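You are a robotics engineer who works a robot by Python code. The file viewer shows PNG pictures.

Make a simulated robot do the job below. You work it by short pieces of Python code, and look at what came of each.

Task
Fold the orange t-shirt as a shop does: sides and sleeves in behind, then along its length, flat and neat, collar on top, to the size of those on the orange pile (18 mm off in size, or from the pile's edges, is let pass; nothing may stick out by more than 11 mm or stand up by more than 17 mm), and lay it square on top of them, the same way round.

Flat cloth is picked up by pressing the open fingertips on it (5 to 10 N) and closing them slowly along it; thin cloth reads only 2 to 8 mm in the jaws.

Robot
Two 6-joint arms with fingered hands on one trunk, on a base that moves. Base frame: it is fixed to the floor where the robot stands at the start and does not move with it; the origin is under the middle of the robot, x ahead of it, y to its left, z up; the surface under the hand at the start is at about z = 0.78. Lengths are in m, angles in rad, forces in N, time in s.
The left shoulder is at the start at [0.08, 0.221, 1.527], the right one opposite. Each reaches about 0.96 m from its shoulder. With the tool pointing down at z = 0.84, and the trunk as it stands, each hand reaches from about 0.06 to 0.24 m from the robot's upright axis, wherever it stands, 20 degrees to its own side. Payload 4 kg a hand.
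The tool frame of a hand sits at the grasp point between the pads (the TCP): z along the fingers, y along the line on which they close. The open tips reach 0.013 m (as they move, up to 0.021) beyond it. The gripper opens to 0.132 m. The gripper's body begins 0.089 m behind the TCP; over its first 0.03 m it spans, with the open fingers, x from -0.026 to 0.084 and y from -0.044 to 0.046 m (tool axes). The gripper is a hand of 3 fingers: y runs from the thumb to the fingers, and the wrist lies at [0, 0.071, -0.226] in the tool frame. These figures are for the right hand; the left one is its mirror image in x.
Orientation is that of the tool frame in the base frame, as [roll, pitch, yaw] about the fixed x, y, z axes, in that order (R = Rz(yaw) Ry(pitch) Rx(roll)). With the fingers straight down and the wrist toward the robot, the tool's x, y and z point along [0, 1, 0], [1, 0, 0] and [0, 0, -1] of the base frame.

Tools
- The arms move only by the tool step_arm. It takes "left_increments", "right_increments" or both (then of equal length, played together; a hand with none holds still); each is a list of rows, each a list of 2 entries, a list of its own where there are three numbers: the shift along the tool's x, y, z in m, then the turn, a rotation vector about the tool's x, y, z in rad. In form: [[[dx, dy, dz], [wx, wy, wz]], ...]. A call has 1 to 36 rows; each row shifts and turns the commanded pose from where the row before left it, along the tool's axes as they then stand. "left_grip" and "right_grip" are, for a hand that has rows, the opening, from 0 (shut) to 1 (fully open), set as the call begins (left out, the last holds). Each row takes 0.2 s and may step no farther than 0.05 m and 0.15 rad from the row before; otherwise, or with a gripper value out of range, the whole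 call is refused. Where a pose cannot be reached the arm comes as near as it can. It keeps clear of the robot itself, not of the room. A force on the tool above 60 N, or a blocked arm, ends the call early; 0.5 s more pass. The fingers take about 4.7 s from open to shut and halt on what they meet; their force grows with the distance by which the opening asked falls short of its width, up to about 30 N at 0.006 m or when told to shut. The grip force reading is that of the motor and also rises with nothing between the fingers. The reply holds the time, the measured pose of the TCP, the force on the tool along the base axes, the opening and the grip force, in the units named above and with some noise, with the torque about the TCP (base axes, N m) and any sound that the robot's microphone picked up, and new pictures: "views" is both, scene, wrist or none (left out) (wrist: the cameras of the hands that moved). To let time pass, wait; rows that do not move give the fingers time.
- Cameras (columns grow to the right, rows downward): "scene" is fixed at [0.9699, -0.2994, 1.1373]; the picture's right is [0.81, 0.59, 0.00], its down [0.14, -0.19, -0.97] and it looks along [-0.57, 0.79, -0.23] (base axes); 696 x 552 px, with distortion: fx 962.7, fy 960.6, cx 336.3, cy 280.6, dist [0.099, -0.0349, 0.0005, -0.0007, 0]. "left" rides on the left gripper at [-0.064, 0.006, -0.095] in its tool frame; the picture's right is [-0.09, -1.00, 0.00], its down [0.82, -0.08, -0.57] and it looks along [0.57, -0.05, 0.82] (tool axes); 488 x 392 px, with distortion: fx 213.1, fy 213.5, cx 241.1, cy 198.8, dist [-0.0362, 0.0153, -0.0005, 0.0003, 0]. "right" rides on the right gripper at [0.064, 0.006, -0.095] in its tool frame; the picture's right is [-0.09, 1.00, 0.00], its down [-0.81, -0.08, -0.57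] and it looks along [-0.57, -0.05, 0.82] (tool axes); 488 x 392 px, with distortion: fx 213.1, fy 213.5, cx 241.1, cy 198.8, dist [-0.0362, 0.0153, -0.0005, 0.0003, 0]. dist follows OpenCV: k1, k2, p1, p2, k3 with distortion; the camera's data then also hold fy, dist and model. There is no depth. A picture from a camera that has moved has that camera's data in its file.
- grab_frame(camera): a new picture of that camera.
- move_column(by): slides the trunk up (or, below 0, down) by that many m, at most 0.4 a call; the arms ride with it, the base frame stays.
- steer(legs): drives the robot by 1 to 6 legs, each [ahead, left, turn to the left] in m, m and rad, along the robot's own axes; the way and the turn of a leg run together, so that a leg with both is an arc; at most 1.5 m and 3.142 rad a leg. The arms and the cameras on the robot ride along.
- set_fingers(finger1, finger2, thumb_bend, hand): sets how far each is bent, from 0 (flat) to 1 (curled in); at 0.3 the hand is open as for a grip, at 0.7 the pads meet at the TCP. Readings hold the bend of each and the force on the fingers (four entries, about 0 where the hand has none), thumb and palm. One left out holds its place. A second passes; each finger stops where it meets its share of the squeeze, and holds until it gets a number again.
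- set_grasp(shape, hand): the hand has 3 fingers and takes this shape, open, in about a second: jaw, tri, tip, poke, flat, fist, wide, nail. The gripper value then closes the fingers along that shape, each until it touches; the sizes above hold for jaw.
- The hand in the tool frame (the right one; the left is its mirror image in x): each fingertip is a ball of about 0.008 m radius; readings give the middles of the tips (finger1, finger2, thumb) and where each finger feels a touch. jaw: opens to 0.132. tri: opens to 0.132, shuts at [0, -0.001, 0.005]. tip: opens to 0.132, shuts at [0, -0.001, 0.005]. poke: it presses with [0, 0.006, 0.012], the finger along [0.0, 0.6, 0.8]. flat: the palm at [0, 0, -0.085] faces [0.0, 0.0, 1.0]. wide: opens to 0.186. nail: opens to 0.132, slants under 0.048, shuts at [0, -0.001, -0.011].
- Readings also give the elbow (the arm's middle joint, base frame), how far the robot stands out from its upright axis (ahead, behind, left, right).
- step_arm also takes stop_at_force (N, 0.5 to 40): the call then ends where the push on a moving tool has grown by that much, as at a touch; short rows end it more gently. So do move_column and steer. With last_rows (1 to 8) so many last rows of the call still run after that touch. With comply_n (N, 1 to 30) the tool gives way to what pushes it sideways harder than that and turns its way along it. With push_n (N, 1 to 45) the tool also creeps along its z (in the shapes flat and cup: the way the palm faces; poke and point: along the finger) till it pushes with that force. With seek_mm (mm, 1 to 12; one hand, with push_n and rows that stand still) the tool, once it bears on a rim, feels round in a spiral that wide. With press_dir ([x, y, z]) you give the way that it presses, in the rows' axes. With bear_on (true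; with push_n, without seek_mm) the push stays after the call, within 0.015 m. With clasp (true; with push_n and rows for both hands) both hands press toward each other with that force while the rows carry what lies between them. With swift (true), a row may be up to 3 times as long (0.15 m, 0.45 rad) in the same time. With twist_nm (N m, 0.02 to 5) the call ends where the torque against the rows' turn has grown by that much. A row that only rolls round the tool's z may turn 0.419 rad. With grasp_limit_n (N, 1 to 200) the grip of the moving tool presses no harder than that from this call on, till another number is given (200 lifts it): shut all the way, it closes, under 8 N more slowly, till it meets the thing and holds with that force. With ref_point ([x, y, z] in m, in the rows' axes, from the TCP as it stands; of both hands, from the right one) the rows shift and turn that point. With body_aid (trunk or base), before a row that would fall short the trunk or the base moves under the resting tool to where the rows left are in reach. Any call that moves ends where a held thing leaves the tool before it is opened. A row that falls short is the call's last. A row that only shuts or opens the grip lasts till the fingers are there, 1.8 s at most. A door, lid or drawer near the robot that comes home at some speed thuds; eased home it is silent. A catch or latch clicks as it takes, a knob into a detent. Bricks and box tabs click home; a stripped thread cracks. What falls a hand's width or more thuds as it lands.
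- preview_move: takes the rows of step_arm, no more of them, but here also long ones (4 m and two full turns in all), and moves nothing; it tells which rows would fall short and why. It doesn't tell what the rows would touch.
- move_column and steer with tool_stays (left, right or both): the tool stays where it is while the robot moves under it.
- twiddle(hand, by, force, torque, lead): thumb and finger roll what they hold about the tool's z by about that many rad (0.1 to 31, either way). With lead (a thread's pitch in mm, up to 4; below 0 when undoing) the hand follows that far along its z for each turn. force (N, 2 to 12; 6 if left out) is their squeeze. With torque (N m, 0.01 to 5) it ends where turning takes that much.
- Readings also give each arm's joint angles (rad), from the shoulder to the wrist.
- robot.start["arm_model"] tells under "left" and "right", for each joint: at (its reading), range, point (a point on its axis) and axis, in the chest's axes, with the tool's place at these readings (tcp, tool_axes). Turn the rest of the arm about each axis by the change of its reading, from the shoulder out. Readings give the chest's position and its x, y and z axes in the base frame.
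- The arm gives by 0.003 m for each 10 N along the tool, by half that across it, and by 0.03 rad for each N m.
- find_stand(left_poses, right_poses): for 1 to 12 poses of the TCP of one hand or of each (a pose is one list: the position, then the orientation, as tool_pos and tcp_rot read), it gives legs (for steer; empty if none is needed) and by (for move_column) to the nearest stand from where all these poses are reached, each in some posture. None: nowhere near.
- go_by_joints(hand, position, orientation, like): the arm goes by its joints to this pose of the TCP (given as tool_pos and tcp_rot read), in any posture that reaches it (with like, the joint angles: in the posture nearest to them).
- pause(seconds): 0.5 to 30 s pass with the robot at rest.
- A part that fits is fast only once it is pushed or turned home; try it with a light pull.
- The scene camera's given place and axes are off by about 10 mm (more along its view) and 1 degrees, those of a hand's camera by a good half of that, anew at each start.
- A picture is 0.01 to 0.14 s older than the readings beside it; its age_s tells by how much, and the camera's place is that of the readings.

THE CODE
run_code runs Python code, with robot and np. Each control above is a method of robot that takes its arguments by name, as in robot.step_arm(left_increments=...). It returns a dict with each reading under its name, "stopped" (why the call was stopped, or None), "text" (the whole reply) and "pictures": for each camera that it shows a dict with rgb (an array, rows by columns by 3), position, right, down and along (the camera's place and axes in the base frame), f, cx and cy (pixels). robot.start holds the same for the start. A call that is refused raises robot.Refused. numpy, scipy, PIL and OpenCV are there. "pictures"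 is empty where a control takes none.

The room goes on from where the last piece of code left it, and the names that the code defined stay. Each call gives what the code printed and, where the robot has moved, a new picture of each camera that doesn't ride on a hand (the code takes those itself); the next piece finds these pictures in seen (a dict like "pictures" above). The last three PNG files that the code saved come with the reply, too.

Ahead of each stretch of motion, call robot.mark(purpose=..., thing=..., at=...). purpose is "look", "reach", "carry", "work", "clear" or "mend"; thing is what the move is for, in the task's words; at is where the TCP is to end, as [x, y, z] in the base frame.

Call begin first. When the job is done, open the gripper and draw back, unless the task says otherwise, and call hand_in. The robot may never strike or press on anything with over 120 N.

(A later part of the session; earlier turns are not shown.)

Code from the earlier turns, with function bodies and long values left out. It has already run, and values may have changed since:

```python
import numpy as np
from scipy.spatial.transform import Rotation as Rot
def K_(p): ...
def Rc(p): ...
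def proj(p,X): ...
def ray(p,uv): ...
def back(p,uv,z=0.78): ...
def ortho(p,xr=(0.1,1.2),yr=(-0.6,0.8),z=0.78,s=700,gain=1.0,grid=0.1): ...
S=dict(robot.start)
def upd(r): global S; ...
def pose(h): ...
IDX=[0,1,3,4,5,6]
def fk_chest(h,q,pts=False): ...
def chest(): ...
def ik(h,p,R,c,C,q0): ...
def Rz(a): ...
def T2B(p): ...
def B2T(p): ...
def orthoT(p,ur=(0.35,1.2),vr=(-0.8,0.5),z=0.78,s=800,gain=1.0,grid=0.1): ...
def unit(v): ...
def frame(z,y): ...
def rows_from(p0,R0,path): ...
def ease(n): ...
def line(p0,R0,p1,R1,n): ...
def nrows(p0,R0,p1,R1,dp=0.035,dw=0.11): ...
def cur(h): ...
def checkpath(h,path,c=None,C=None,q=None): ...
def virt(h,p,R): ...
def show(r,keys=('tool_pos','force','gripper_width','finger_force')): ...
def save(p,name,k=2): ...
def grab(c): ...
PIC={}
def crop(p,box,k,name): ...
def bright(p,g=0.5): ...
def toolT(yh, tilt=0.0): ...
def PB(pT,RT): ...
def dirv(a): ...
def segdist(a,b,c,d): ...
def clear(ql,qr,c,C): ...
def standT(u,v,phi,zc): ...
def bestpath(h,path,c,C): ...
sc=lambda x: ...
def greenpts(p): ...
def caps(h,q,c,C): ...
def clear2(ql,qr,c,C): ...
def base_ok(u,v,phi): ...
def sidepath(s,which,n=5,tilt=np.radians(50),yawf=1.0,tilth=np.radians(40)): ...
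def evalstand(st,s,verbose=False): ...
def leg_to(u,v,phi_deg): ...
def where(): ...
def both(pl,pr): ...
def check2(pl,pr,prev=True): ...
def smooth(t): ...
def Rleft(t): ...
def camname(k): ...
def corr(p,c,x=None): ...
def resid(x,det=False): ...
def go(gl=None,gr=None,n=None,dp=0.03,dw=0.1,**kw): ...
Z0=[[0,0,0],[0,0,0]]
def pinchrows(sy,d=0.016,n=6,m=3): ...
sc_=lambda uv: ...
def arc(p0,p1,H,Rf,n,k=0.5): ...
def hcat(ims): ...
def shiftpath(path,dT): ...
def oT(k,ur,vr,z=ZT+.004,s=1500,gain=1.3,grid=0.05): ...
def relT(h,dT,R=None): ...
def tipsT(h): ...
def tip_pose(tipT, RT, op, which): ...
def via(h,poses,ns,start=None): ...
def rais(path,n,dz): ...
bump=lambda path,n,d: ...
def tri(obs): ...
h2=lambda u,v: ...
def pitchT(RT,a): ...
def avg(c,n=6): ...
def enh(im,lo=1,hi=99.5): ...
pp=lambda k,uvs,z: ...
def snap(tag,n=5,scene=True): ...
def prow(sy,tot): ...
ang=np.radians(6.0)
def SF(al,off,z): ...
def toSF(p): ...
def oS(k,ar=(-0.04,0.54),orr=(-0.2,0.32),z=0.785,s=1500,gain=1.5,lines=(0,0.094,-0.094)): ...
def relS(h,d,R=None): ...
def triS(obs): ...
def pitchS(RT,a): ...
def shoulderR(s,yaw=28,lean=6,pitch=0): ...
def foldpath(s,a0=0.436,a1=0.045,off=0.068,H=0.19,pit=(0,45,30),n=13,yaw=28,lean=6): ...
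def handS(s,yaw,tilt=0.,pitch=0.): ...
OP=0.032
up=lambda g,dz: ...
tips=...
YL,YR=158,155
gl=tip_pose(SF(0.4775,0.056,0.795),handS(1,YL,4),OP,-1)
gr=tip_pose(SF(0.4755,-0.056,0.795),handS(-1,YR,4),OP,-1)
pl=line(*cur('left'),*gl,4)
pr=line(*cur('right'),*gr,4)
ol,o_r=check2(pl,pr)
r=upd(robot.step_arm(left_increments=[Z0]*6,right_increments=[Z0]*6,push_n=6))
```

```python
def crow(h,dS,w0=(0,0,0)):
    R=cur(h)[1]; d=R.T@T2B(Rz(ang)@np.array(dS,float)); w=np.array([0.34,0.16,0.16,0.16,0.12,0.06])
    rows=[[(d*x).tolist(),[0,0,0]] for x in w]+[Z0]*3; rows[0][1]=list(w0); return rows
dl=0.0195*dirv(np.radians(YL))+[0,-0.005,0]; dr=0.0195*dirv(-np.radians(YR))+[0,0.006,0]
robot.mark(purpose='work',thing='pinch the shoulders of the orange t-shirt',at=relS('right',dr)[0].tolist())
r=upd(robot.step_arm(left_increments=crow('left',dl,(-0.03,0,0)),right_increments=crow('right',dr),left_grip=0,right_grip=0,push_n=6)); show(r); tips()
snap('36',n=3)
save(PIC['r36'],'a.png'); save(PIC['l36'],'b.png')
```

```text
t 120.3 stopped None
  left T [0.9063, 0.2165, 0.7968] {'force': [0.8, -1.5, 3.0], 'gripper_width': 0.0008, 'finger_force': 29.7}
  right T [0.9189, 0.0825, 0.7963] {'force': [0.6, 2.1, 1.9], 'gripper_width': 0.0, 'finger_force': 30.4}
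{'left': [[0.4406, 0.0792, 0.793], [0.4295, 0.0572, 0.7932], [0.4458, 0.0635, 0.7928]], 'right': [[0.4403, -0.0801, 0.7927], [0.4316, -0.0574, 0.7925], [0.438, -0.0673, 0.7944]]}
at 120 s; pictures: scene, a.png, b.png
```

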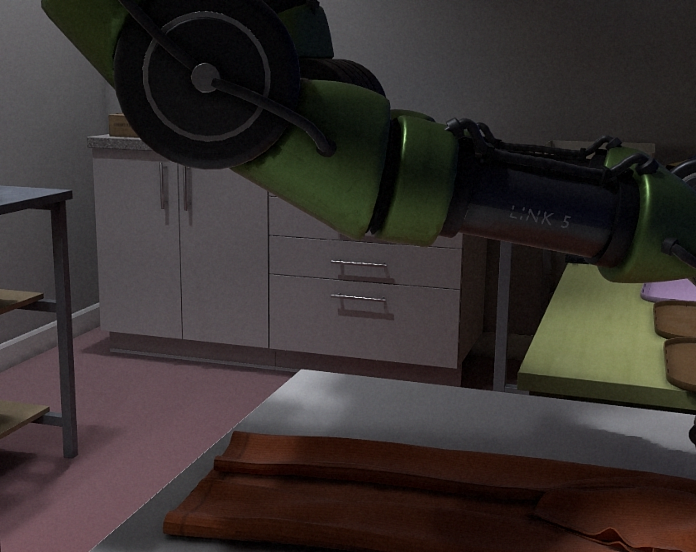

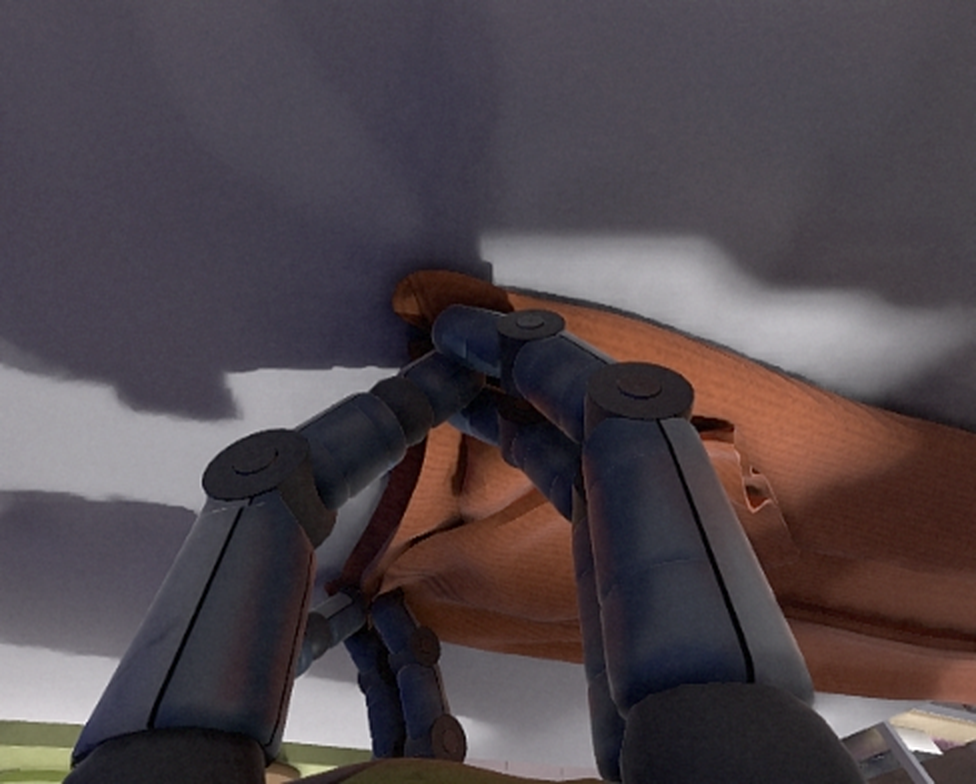

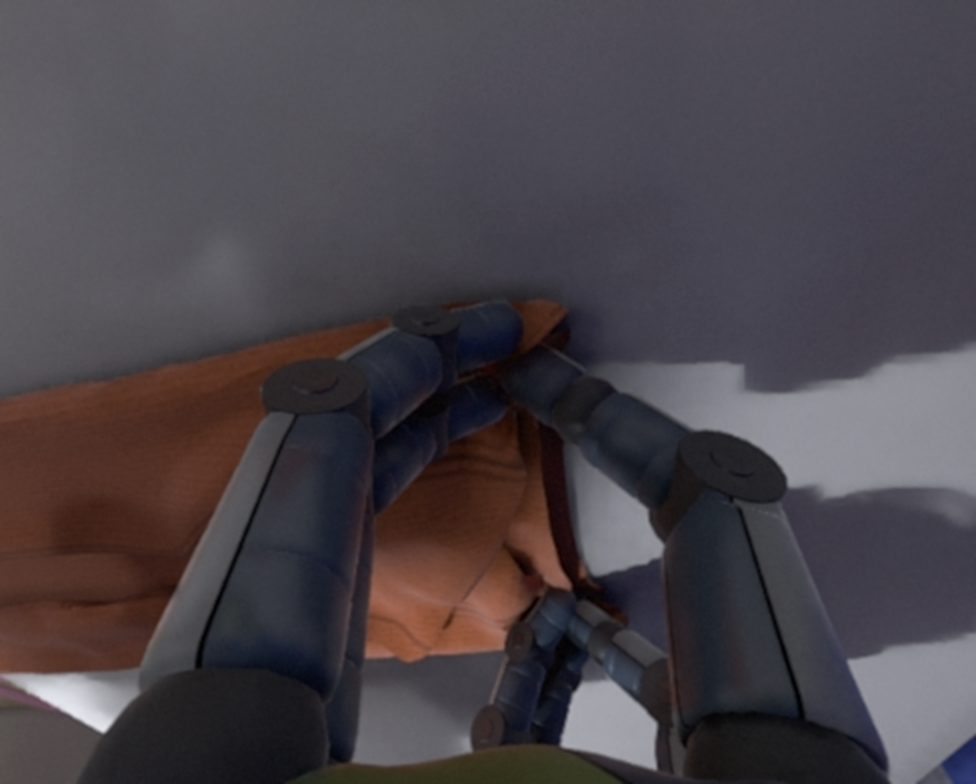

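```python
print(toSF(B2T(cur('left')[0])),toSF(B2T(cur('right')[0])))
def LF(al,z,yl,yr,pit,tilt=4,off=0.0645):
    return PB(SF(al,off,z),handS(1,yl,tilt,pit)),PB(SF(al,-off,z),handS(-1,yr,tilt,pit))
W=[LF(0.428,0.835,157,154,2),LF(0.40,0.885,155,152,5),LF(0.36,0.93,152,149,9),LF(0.30,0.978,149,146,14),LF(0.235,1.008,147,144,18)]
ns=[3,3,3,4,4]
pl=via('left',[w[0] for w in W],ns); pr=via('right',[w[1] for w in W],ns); check2(pl,pr)
robot.mark(purpose='work',thing='fold the orange t-shirt along its length',at=T2B(SF(0.016,-0.0645,0.825)).tolist())
r=upd(robot.step_arm(**both(pl[:6],pr[:6]))); show(r)
PL,PR=pl,pr
snap('37',n=3)
```

```text
[0.4377 0.0667] [ 0.4362 -0.068 ]
err 0.0 0.0 margin 0.08 0.07 clear [0.04 0.03 0.03 0.03 0.03 0.03 0.03 0.03 0.03 0.03 0.03 0.03 0.03 0.03 0.03 0.03 0.03]
end q [-0.29 -0.22  2.4   0.03 -1.27  2.9 ] [-0.59 -0.04  2.23 -0.03 -1.29  2.93]
every row is in reach
left fingertips at the last pose, as now bent (base frame): [[0.598, 0.431, 1.004], [0.594, 0.408, 1.0], [0.608, 0.418, 1.005]]
right fingertips at the last pose, as now bent (base frame): [[0.665, 0.297, 1.005], [0.645, 0.309, 1.001], [0.656, 0.305, 1.006]]
t 122.2 stopped None
  left T [0.8685, 0.2106, 0.8826] {'force': [1.0, -1.4, -0.8], 'gripper_width': 0.0005, 'finger_force': 29.6}
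  right T [0.8815, 0.0817, 0.8839] {'force': [0.5, 0.2, -1.6], 'gripper_width': 0.0, 'finger_force': 9.8}
at 123 s; pictures: scene, a.png, b.png
```

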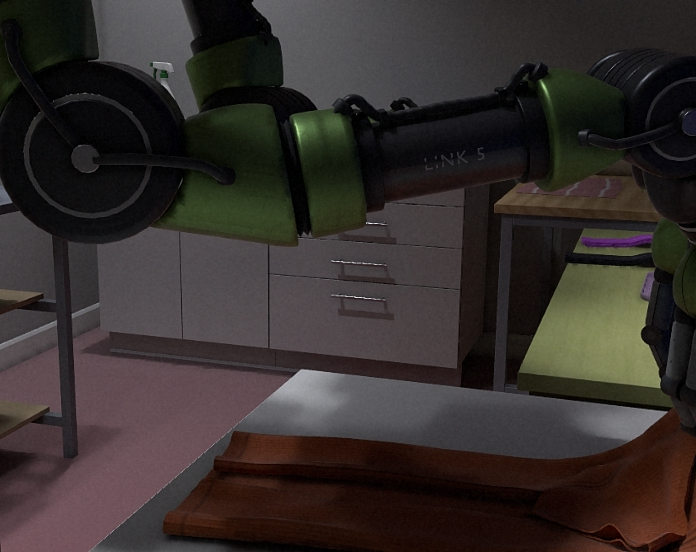

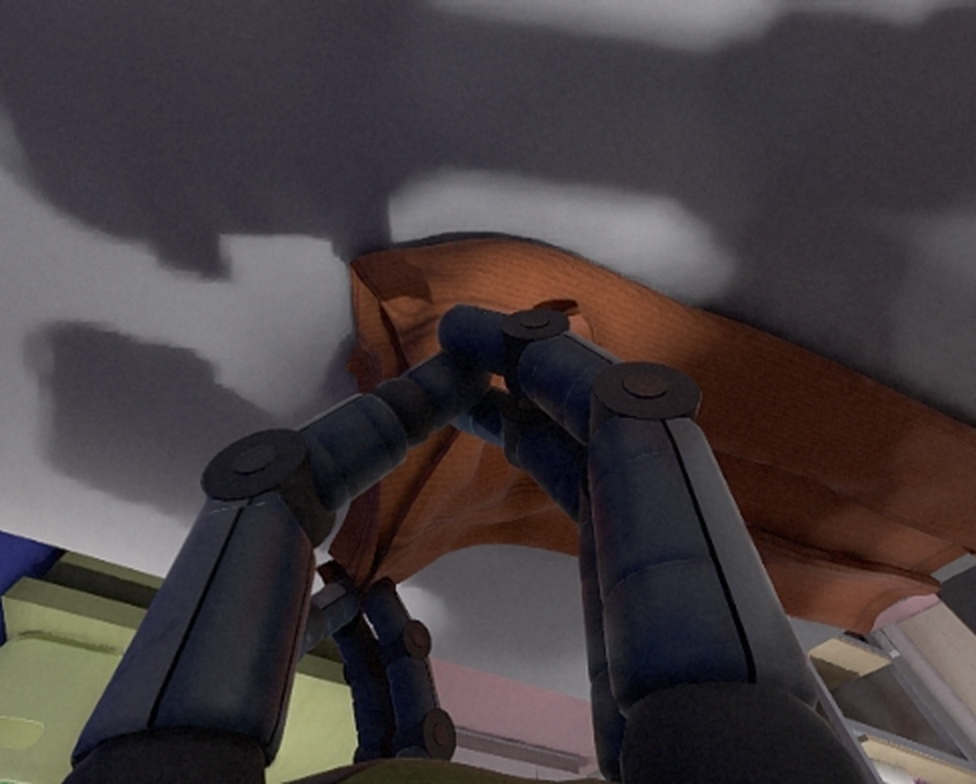

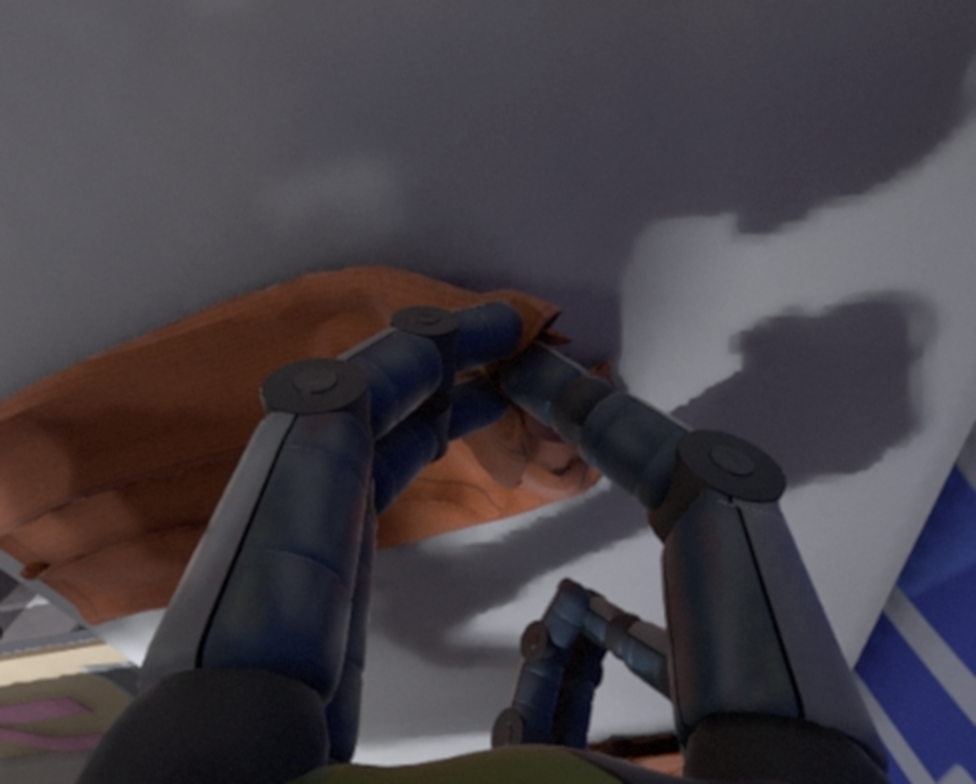

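```python
robot.mark(purpose='mend',thing='right shoulder of the orange t-shirt',at=T2B(SF(0.45,-0.066,0.83)).tolist())
l1=PB(SF(0.428,0.069,0.835),handS(1,157,4,2)); l2=PB(SF(0.439,0.072,0.803),handS(1,158,4,0))
r1=PB(SF(0.435,-0.068,0.86),handS(-1,154,3,2)); r2=PB(SF(0.452,-0.068,0.838),handS(-1,155,3,0))
pl=via('left',[l1,l2],[4,4]); pr=via('right',[r1,r2],[4,4]); check2(pl,pr)
r=upd(robot.step_arm(**both(pl,pr),right_grip=0.04/0.132)); show(r); tips()
snap('38',n=4)
hcat([oS(k,(0.3,0.54),(-0.14,0.13),z=0.787,s=2800,gain=1.6) for k in('l38','r38')]).save('c.png')
```

```text
err 0.0 0.0 margin 0.1 0.07 clear [0.03 0.04 0.04 0.04 0.04 0.05 0.05 0.05]
end q [-0.09  0.38  1.13  0.14 -0.9   2.9 ] [-0.37  0.61  0.87  0.13 -0.85  2.92]
every row is in reach
left fingertips at the last pose, as now bent (base frame): [[0.776, 0.526, 0.799], [0.777, 0.502, 0.8], [0.788, 0.515, 0.801]]
right fingertips at the last pose, as now bent (base frame): [[0.86, 0.384, 0.834], [0.842, 0.401, 0.835], [0.853, 0.395, 0.837]]
t 124.8 stopped None
  left T [0.907, 0.2218, 0.8036] {'force': [0.4, -1.3, 0.7], 'gripper_width': 0.0005, 'finger_force': 30.2}
  right T [0.9349, 0.0835, 0.838] {'force': [0.9, 0.1, 0.3], 'gripper_width': 0.041, 'finger_force': 0.1}
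{'left': [[0.4419, 0.0843, 0.7996], [0.4316, 0.0617, 0.7997], [0.4472, 0.0688, 0.8014]], 'right': [[0.4317, -0.0907, 0.8349], [0.4216, -0.0693, 0.8346], [0.4797, -0.056, 0.8319]]}
at 125 s; pictures: scene, a.png, b.png, c.png
```

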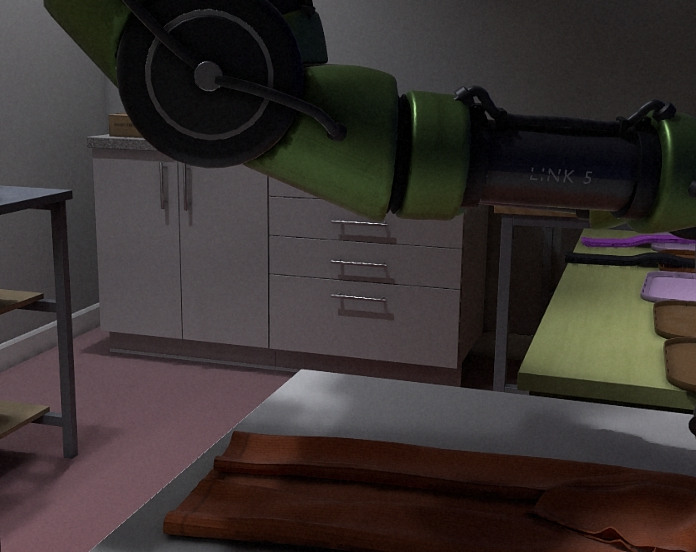

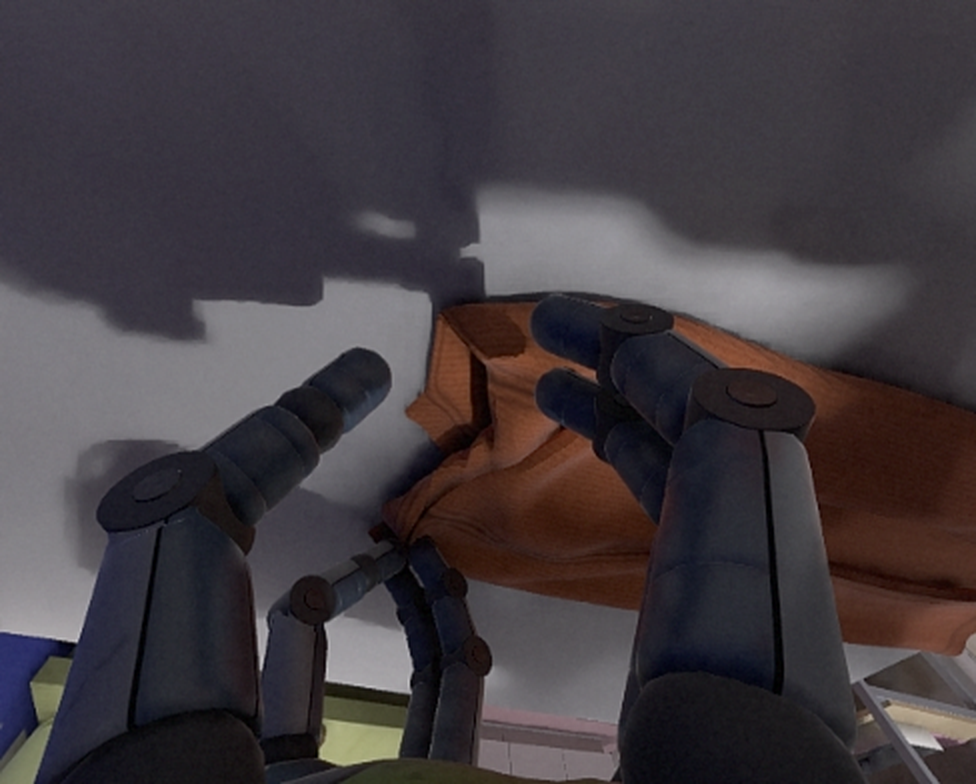

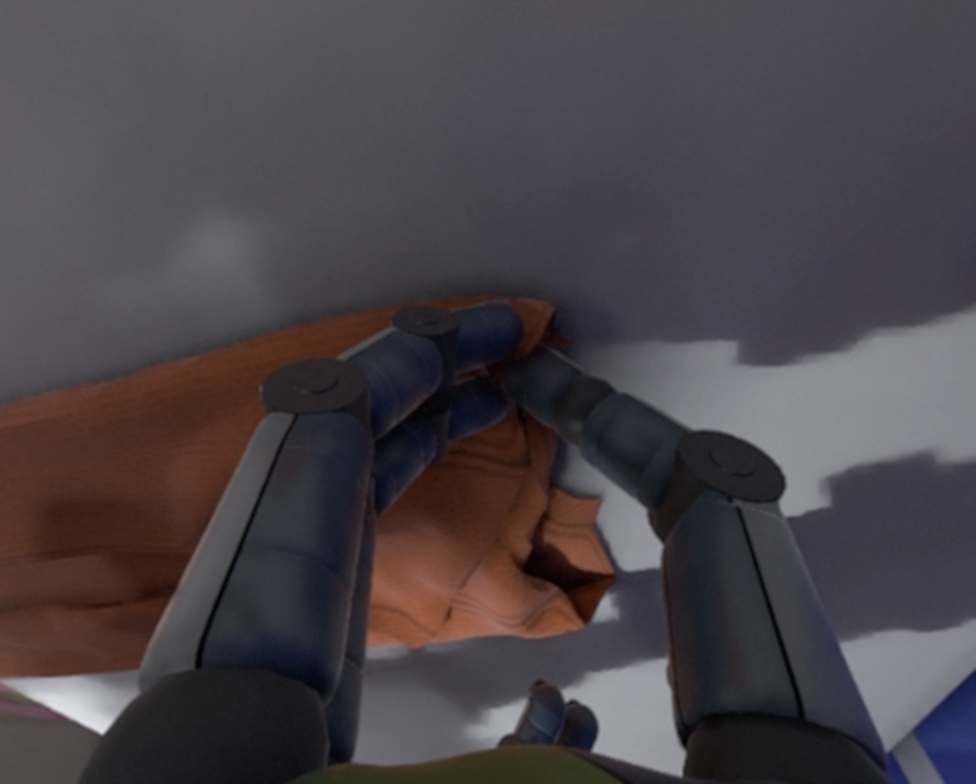

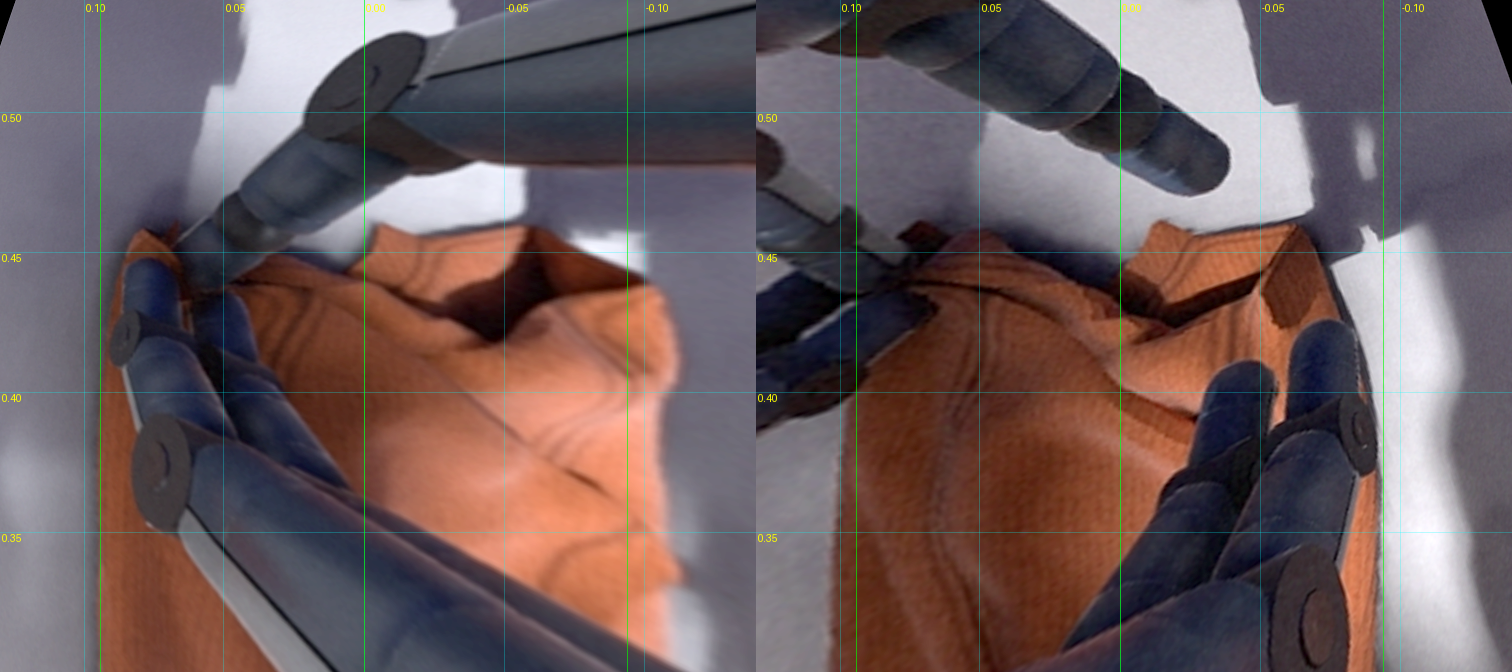

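```python
OPR=0.036; YR=152
gr=tip_pose(SF(0.451,-0.044,0.796),handS(-1,YR,3),OPR,-1)
pr=via('right',[up(gr,0.025),gr],[3,4]); check2(None,pr)
robot.mark(purpose='mend',thing='right shoulder of the orange t-shirt',at=gr[0].tolist())
r=upd(robot.step_arm(**both(None,pr),right_grip=OPR/0.132)); show(r)
r=upd(robot.step_arm(right_increments=[Z0]*6,push_n=6)); show(r); tips()
snap('39',n=3)
```

```text
err 0.0 0.0 margin 0.11 0.09 clear [0.04 0.04 0.04 0.03 0.03 0.03 0.03]
end q [-0.09  0.38  1.14  0.15 -0.9   2.9 ] [-0.4   0.56  0.84  0.16 -0.77  2.87]
every row is in reach
right fingertips at the last pose, as now bent (base frame): [[0.818, 0.365, 0.798], [0.799, 0.379, 0.798], [0.843, 0.419, 0.796]]
t 126.7 stopped None
  left T [0.9071, 0.2219, 0.8036] {'force': [0.3, -1.3, 0.5], 'gripper_width': 0.0005, 'finger_force': 30.5}
  right T [0.9097, 0.0935, 0.802] {'force': [0.8, -0.1, 0.5], 'gripper_width': 0.0363, 'finger_force': 0.1}
t 128.1 stopped None
  left T [0.9067, 0.2218, 0.8037] {'force': [0.4, -1.1, 0.5], 'gripper_width': 0.0005, 'finger_force': 30.0}
  right T [0.9101, 0.0939, 0.7967] {'force': [-0.2, 0.0, 7.7], 'gripper_width': 0.0354, 'finger_force': 0.0}
{'left': [[0.4417, 0.0843, 0.7997], [0.4314, 0.0617, 0.7997], [0.447, 0.0688, 0.8015]], 'right': [[0.4108, -0.0782, 0.7928], [0.3997, -0.0579, 0.7935], [0.4512, -0.0435, 0.7906]]}
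at 128 s; pictures: scene, a.png, b.png
```

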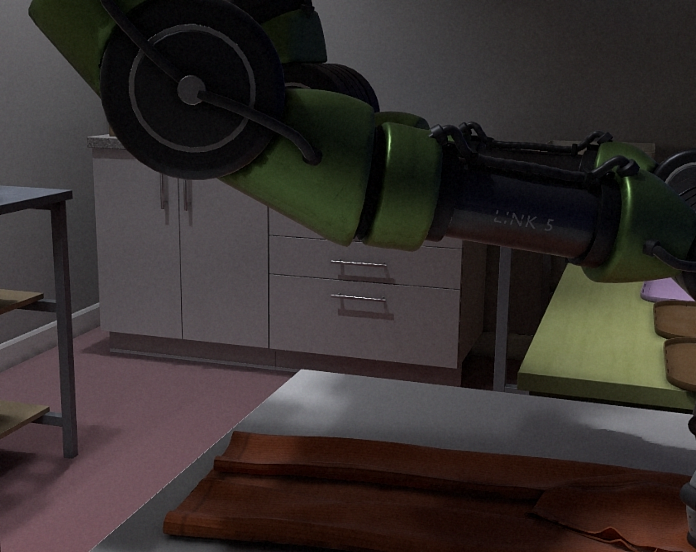

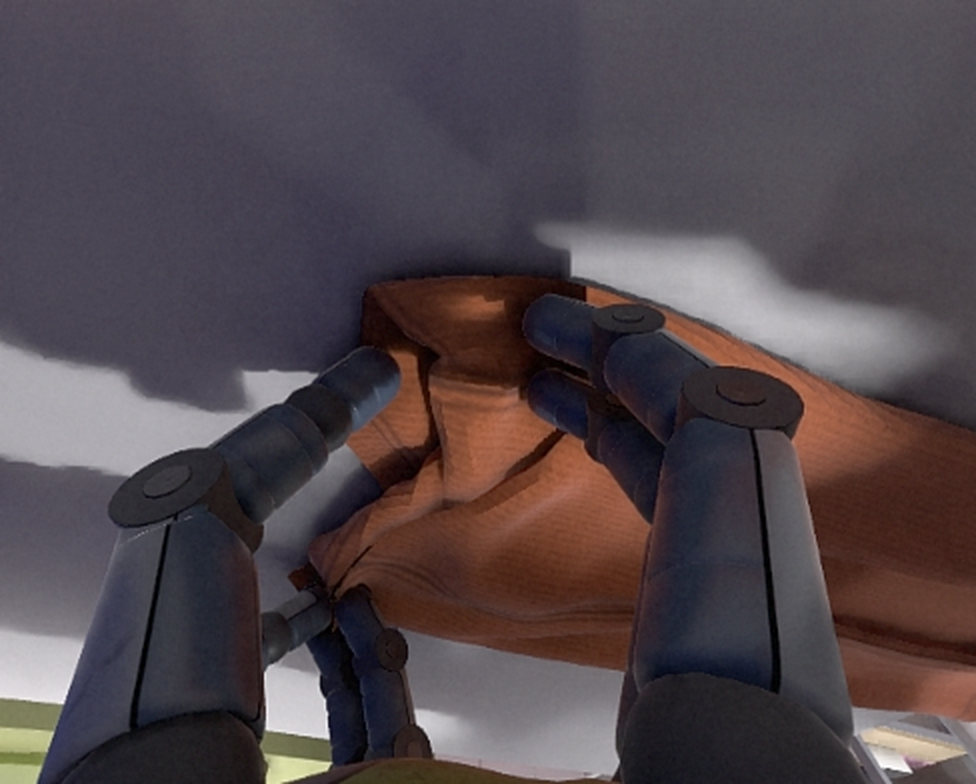

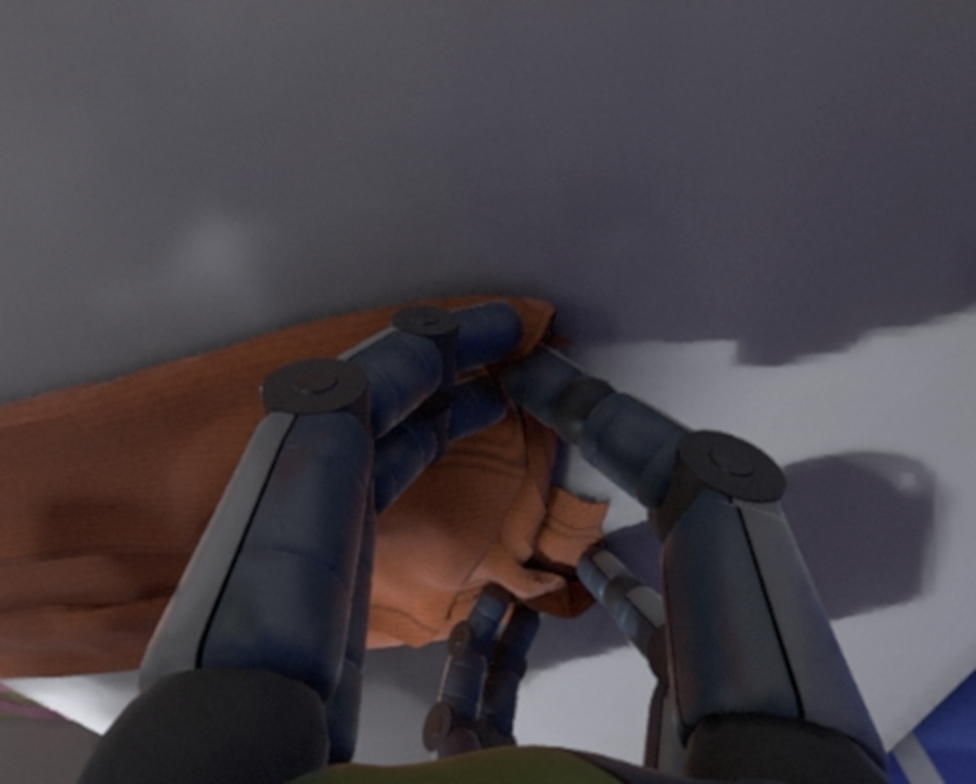

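```python
dr=0.020*dirv(-np.radians(YR))
r=upd(robot.step_arm(right_increments=crow('right',dr),right_grip=0,push_n=6)); show(r); tips(); print(r['right_fingertips'])
PIC['r40']=avg('right',3); save(PIC['r40'],'c.png')
if abs(r['right_fingertips'][2][1])>0.005:
    l1=PB(SF(0.432,0.067,0.825),handS(1,157,4,2)); r1=PB(SF(0.416,-0.071,0.822),handS(-1,154,3,2))
    l2=PB(SF(0.418,0.066,0.855),handS(1,156,4,3)); r2=PB(SF(0.406,-0.073,0.848),handS(-1,153,3,3))
    robot.mark(purpose='work',thing='fold the orange t-shirt along its length',at=T2B(SF(0.03,-0.072,0.825)).tolist())
    r=upd(robot.step_arm(**both(via('left',[l1,l2],[3,3]),via('right',[r1,r2],[3,3])))); show(r); tips()
snap('41',n=3)
```

```text
t 130.6 stopped None
  left T [0.9068, 0.2218, 0.8038] {'force': [0.5, -1.7, 0.4], 'gripper_width': 0.0005, 'finger_force': 29.8}
  right T [0.8936, 0.0823, 0.7972] {'force': [0.1, 0.2, 5.0], 'gripper_width': 0.001, 'finger_force': 29.3}
{'left': [[0.4418, 0.0843, 0.7998], [0.4315, 0.0617, 0.7998], [0.4471, 0.0688, 0.8016]], 'right': [[0.4133, -0.0775, 0.792], [0.4017, -0.0575, 0.7934], [0.4211, -0.0603, 0.7932]]}
[[0.0116, 0.0034, 0.0054], [-0.0115, 0.0043, 0.004], [0.0001, -0.0115, 0.0034]]
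t 132.3 stopped None
  left T [0.8869, 0.2138, 0.8548] {'force': [0.2, -1.1, -0.7], 'gripper_width': 0.0005, 'finger_force': 30.0}
  right T [0.8883, 0.0733, 0.8459] {'force': [0.0, 0.3, -1.2], 'gripper_width': 0.0008, 'finger_force': 29.7}
{'left': [[0.4217, 0.0784, 0.8511], [0.4106, 0.0562, 0.8504], [0.4264, 0.0627, 0.853]], 'right': [[0.407, -0.0859, 0.8408], [0.3968, -0.0642, 0.8417], [0.4149, -0.0696, 0.8435]]}
at 132 s; pictures: scene, c.png, a.png, b.png
```

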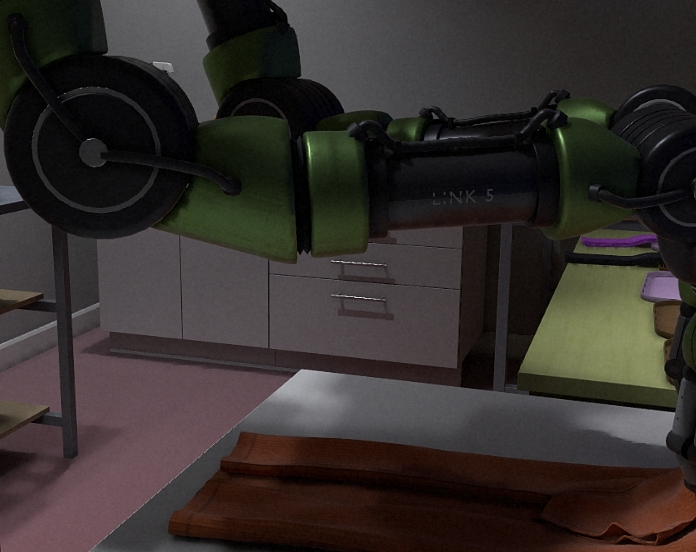

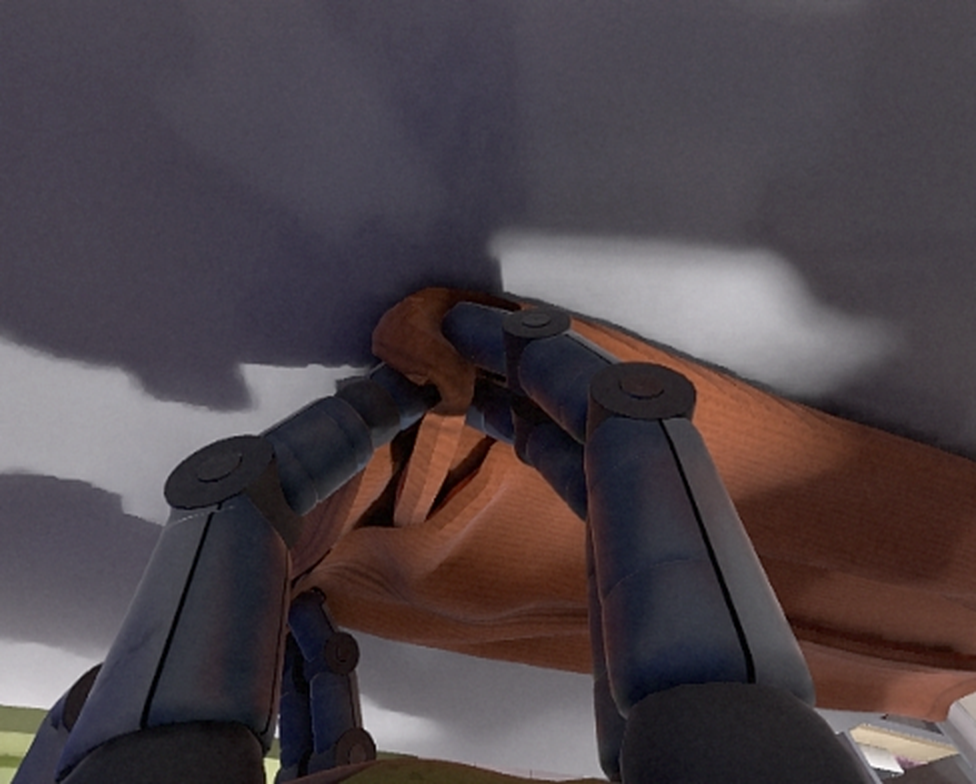

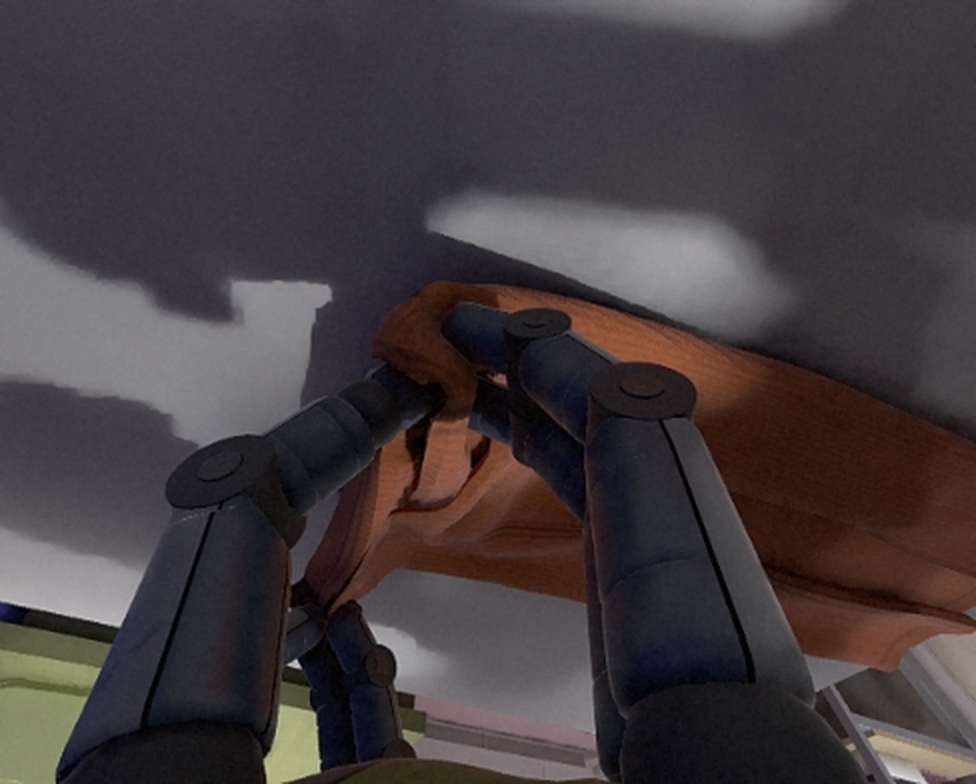

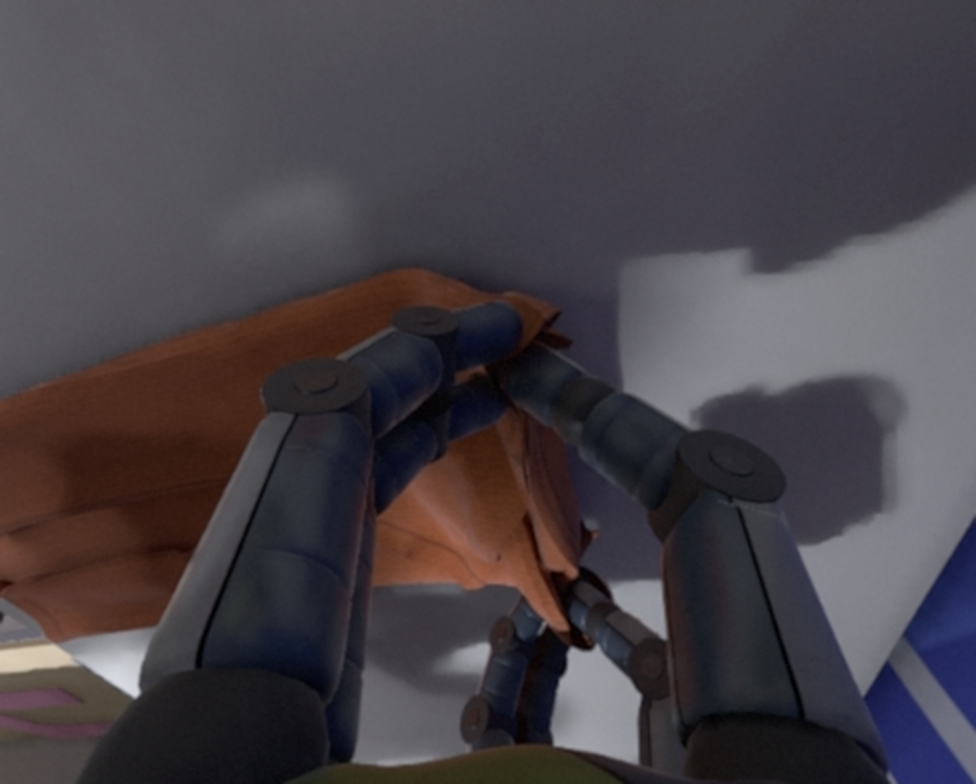

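```python
def LF2(al,z,yl,yr,pit,tilt=4,sh=0.015):
    c=np.array([0.22,0.79]); d=np.array([al,z])-c; n=np.linalg.norm(d); a2,z2=c+d*(n-sh)/n
    return PB(SF(al,0.066,z),handS(1,yl,tilt,pit)),PB(SF(a2,-0.073,z2),handS(-1,yr,tilt-1,pit))
W=[LF2(0.382,0.903,154,151,6),LF2(0.34,0.945,152,149,10),LF2(0.29,0.982,149,146,14),LF2(0.232,1.006,146,143,18)]
ns=[3,3,3,3]
pl=via('left',[w[0] for w in W],ns); pr=via('right',[w[1] for w in W],ns); check2(pl,pr)
r=upd(robot.step_arm(**both(pl,pr))); show(r); tips()
snap('42',n=3)
crop(bright(PIC['s42'],0.7),(140,200,696,552),2,'c.png')
```

```text
err 0.0 0.0 margin 0.1 0.09 clear [0.04 0.04 0.04 0.04 0.04 0.04 0.04 0.04 0.04 0.04 0.04 0.04]
end q [-0.28 -0.23  2.41  0.04 -1.27  2.88] [-0.57 -0.1   2.23  0.01 -1.22  2.9 ]
every row is in reach
left fingertips at the last pose, as now bent (base frame): [[0.596, 0.431, 1.003], [0.592, 0.408, 0.999], [0.605, 0.418, 1.005]]
right fingertips at the last pose, as now bent (base frame): [[0.665, 0.286, 0.987], [0.644, 0.298, 0.983], [0.66, 0.304, 0.989]]
t 136.0 stopped None
  left T [0.7017, 0.1932, 1.0053] {'force': [0.4, -1.3, -0.5], 'gripper_width': 0.0005, 'finger_force': 30.1}
  right T [0.7156, 0.0557, 0.9902] {'force': [0.5, 0.6, -0.2], 'gripper_width': 0.0006, 'finger_force': 29.9}
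{'left': [[0.2382, 0.0764, 1.0033], [0.2242, 0.0564, 0.9987], [0.2396, 0.0601, 1.0055]], 'right': [[0.2367, -0.0848, 0.9865], [0.2231, -0.0652, 0.9836], [0.2406, -0.0674, 0.9903]]}
at 138 s; pictures: scene, a.png, b.png, c.png
```

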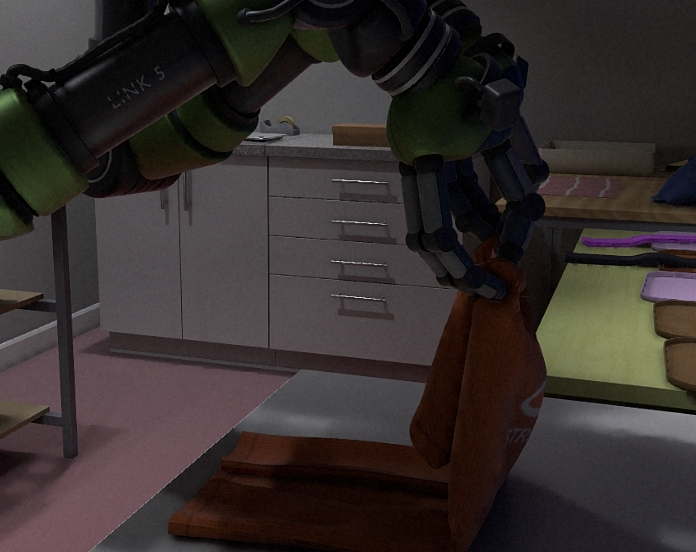

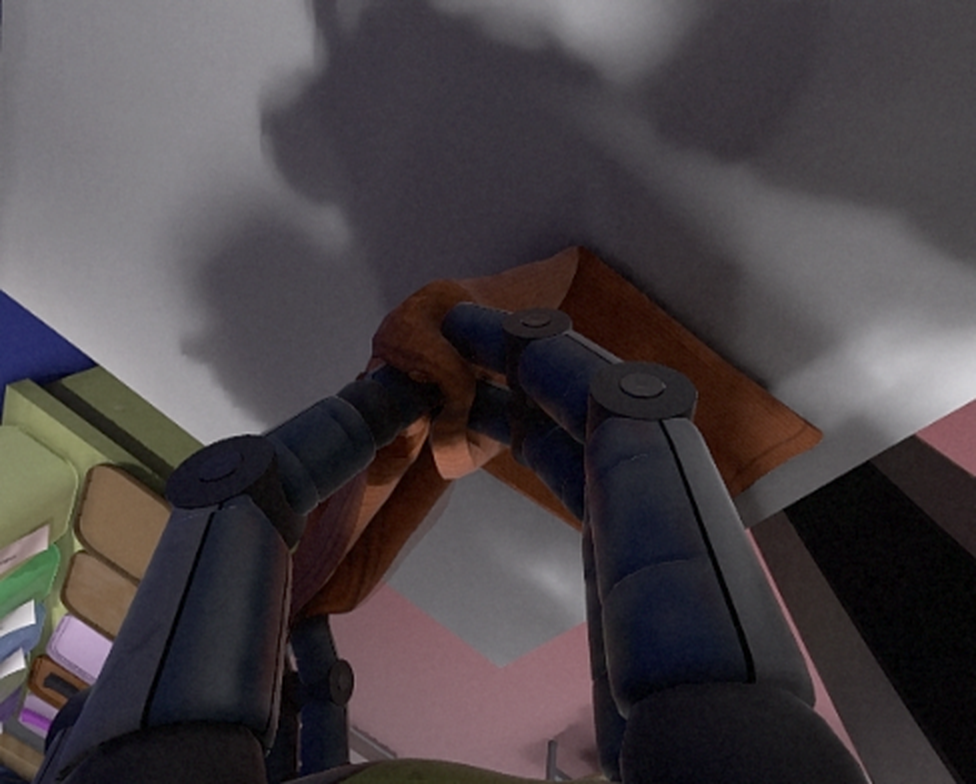

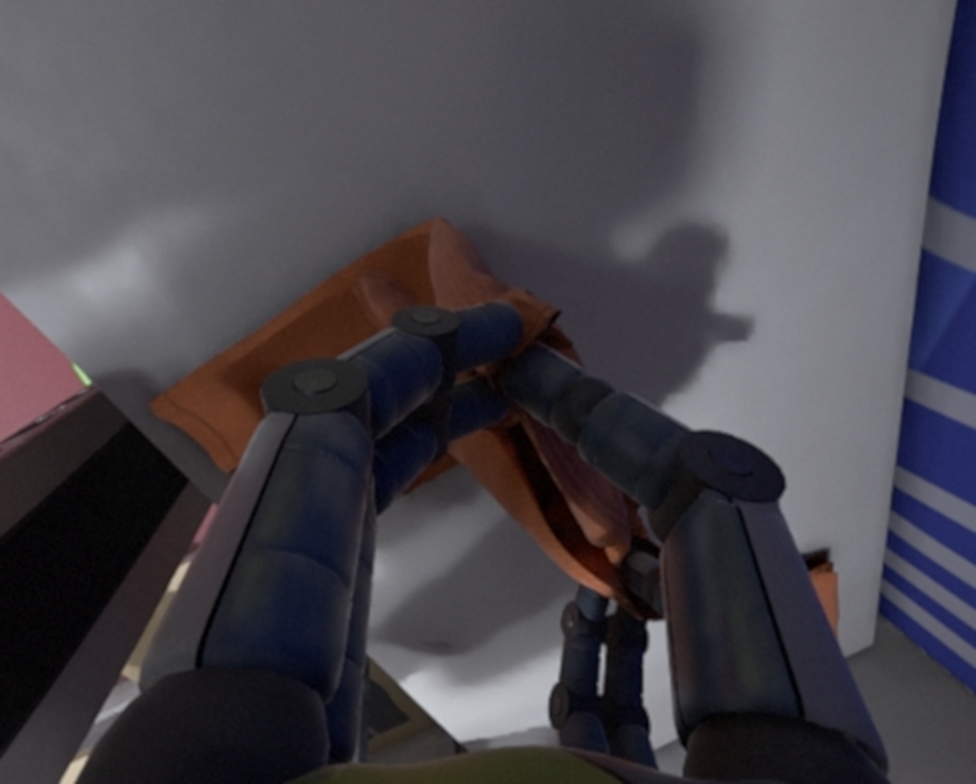

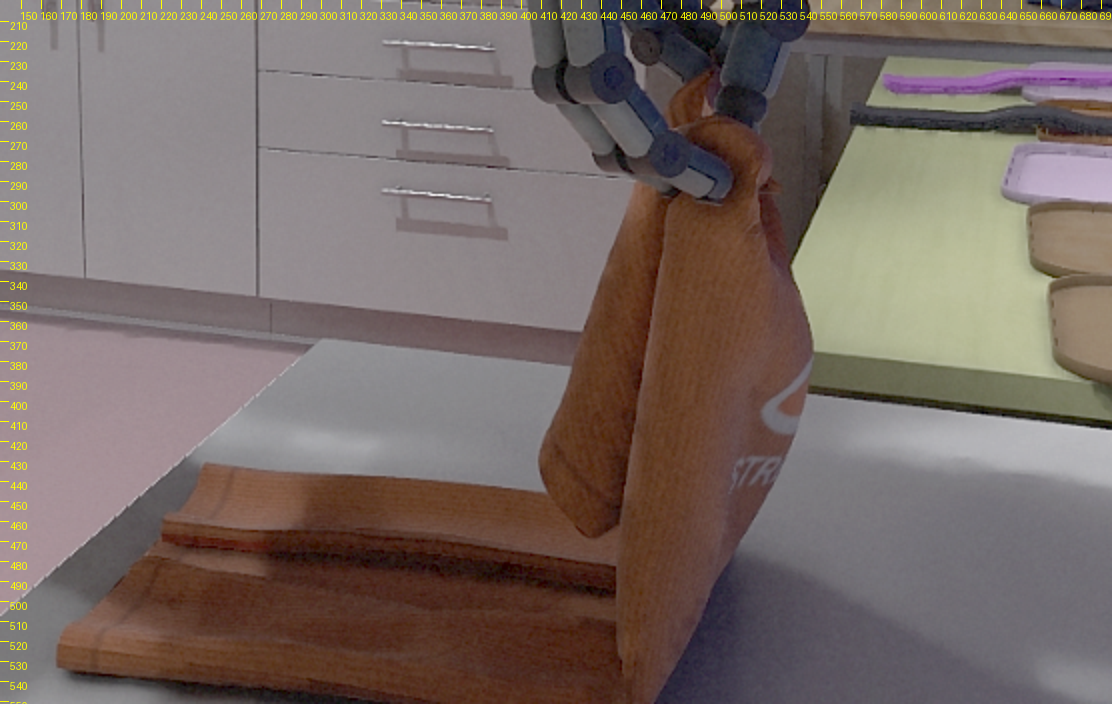

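```python
def edgeR(az,dn):  # fingers on top, thumb below; az heading of the fingers, dn pitch down (table frame, degrees)
    return toolT(dirv(np.radians(az)),np.radians(90-dn))
W2=[LF2(0.232,1.006,146,143,18),LF2(0.17,0.965,144,142,18),LF2(0.10,0.90,142,141,18),LF2(0.02,0.825,140,140,15)]
for st in[(0.08,0.085,0,1.42),(0.03,0.085,0,1.42),(-0.02,0.085,0,1.42),(0.03,0.06,0,1.42),(0.03,0.085,0,1.32)]:
    c,C=standT(st[0],st[1],np.radians(st[2]),st[3]); res={}
    for i,h in enumerate(('left','right')):
        res[h]=checkpath(h,[w[i] for w in W2],c,C,S[h+'_joint angles'])
        g=PB([0.428,0.17 if i==0 else 0.03,0.795],edgeR(0 if i==0 else 42,20)); b=bestpath(h,[g],c,C)
        print(st,h,np.round([x[2] if x[1]<1e-3 else -x[1] for x in res[h]],2),res[h][-1][0][IDX].round(2),'edge',b and (round(b[0],2),b[1][0][0][IDX].round(2)))
hcat([oS(k,(-0.04,0.3),(-0.15,0.15),z=0.787,s=2000,gain=1.6) for k in('l42','r42','s42')]).save('c.png')
```

```text
(0.08, 0.085, 0, 1.42) left [0.19 0.19 0.16 0.07] [-0.44 -0.34  1.96 -0.01 -0.79  2.93] edge (np.float64(0.62), array([-1.01, -0.53,  1.79, -0.51, -1.03,  1.23]))
(0.08, 0.085, 0, 1.42) right [0.36 0.37 0.38 0.37] [-0.44 -0.23  1.87  0.22 -0.8   2.64] edge (np.float64(0.57), array([-0.3 , -0.58,  1.82,  0.3 , -0.78, -0.6 ]))
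(0.03, 0.085, 0, 1.42) left [0.21 0.22 0.21 0.17] [-0.37 -0.21  1.86  0.06 -0.81  2.84] edge (np.float64(0.7), array([-0.79, -0.45,  1.75, -0.44, -0.96,  0.98]))
(0.03, 0.085, 0, 1.42) right [0.4  0.41 0.44 0.45] [-0.37 -0.11  1.76  0.28 -0.82  2.56] edge (np.float64(0.69), array([-0.22, -0.46,  1.76,  0.33, -0.86, -0.67]))
(-0.02, 0.085, 0, 1.42) left [0.24 0.25 0.26 0.24] [-0.31 -0.09  1.74  0.11 -0.82  2.77] edge (np.float64(0.8), array([-0.63, -0.36,  1.69, -0.37, -0.93,  0.8 ]))
(-0.02, 0.085, 0, 1.42) right [0.46 0.46 0.49 0.51] [-0.33  0.01  1.63  0.32 -0.83  2.49] edge (np.float64(0.81), array([-0.18, -0.34,  1.67,  0.34, -0.91, -0.71]))
(0.03, 0.06, 0, 1.42) left [0.26 0.28 0.29 0.28] [-0.29 -0.23  1.88  0.14 -0.82  2.73] edge (np.float64(0.66), array([-0.69, -0.49,  1.77, -0.41, -0.91,  0.88]))
(0.03, 0.06, 0, 1.42) right [0.36 0.36 0.37 0.36] [-0.44 -0.09  1.73  0.21 -0.81  2.64] edge (np.float64(0.71), array([-0.35, -0.44,  1.75,  0.26, -0.83, -0.51]))
(0.03, 0.085, 0, 1.32) left [0.18 0.19 0.19 0.15] [-0.37 -0.18  2.13  0.05 -1.11  2.86] edge (np.float64(0.48), array([-0.79, -0.52,  2.09, -0.38, -1.21,  0.86]))
(0.03, 0.085, 0, 1.32) right [0.34 0.34 0.36 0.36] [-0.37 -0.08  2.02  0.23 -1.11  2.64] edge (np.float64(0.47), array([-0.22, -0.52,  2.09,  0.27, -1.12, -0.57]))
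at 138 s; pictures: c.png
```

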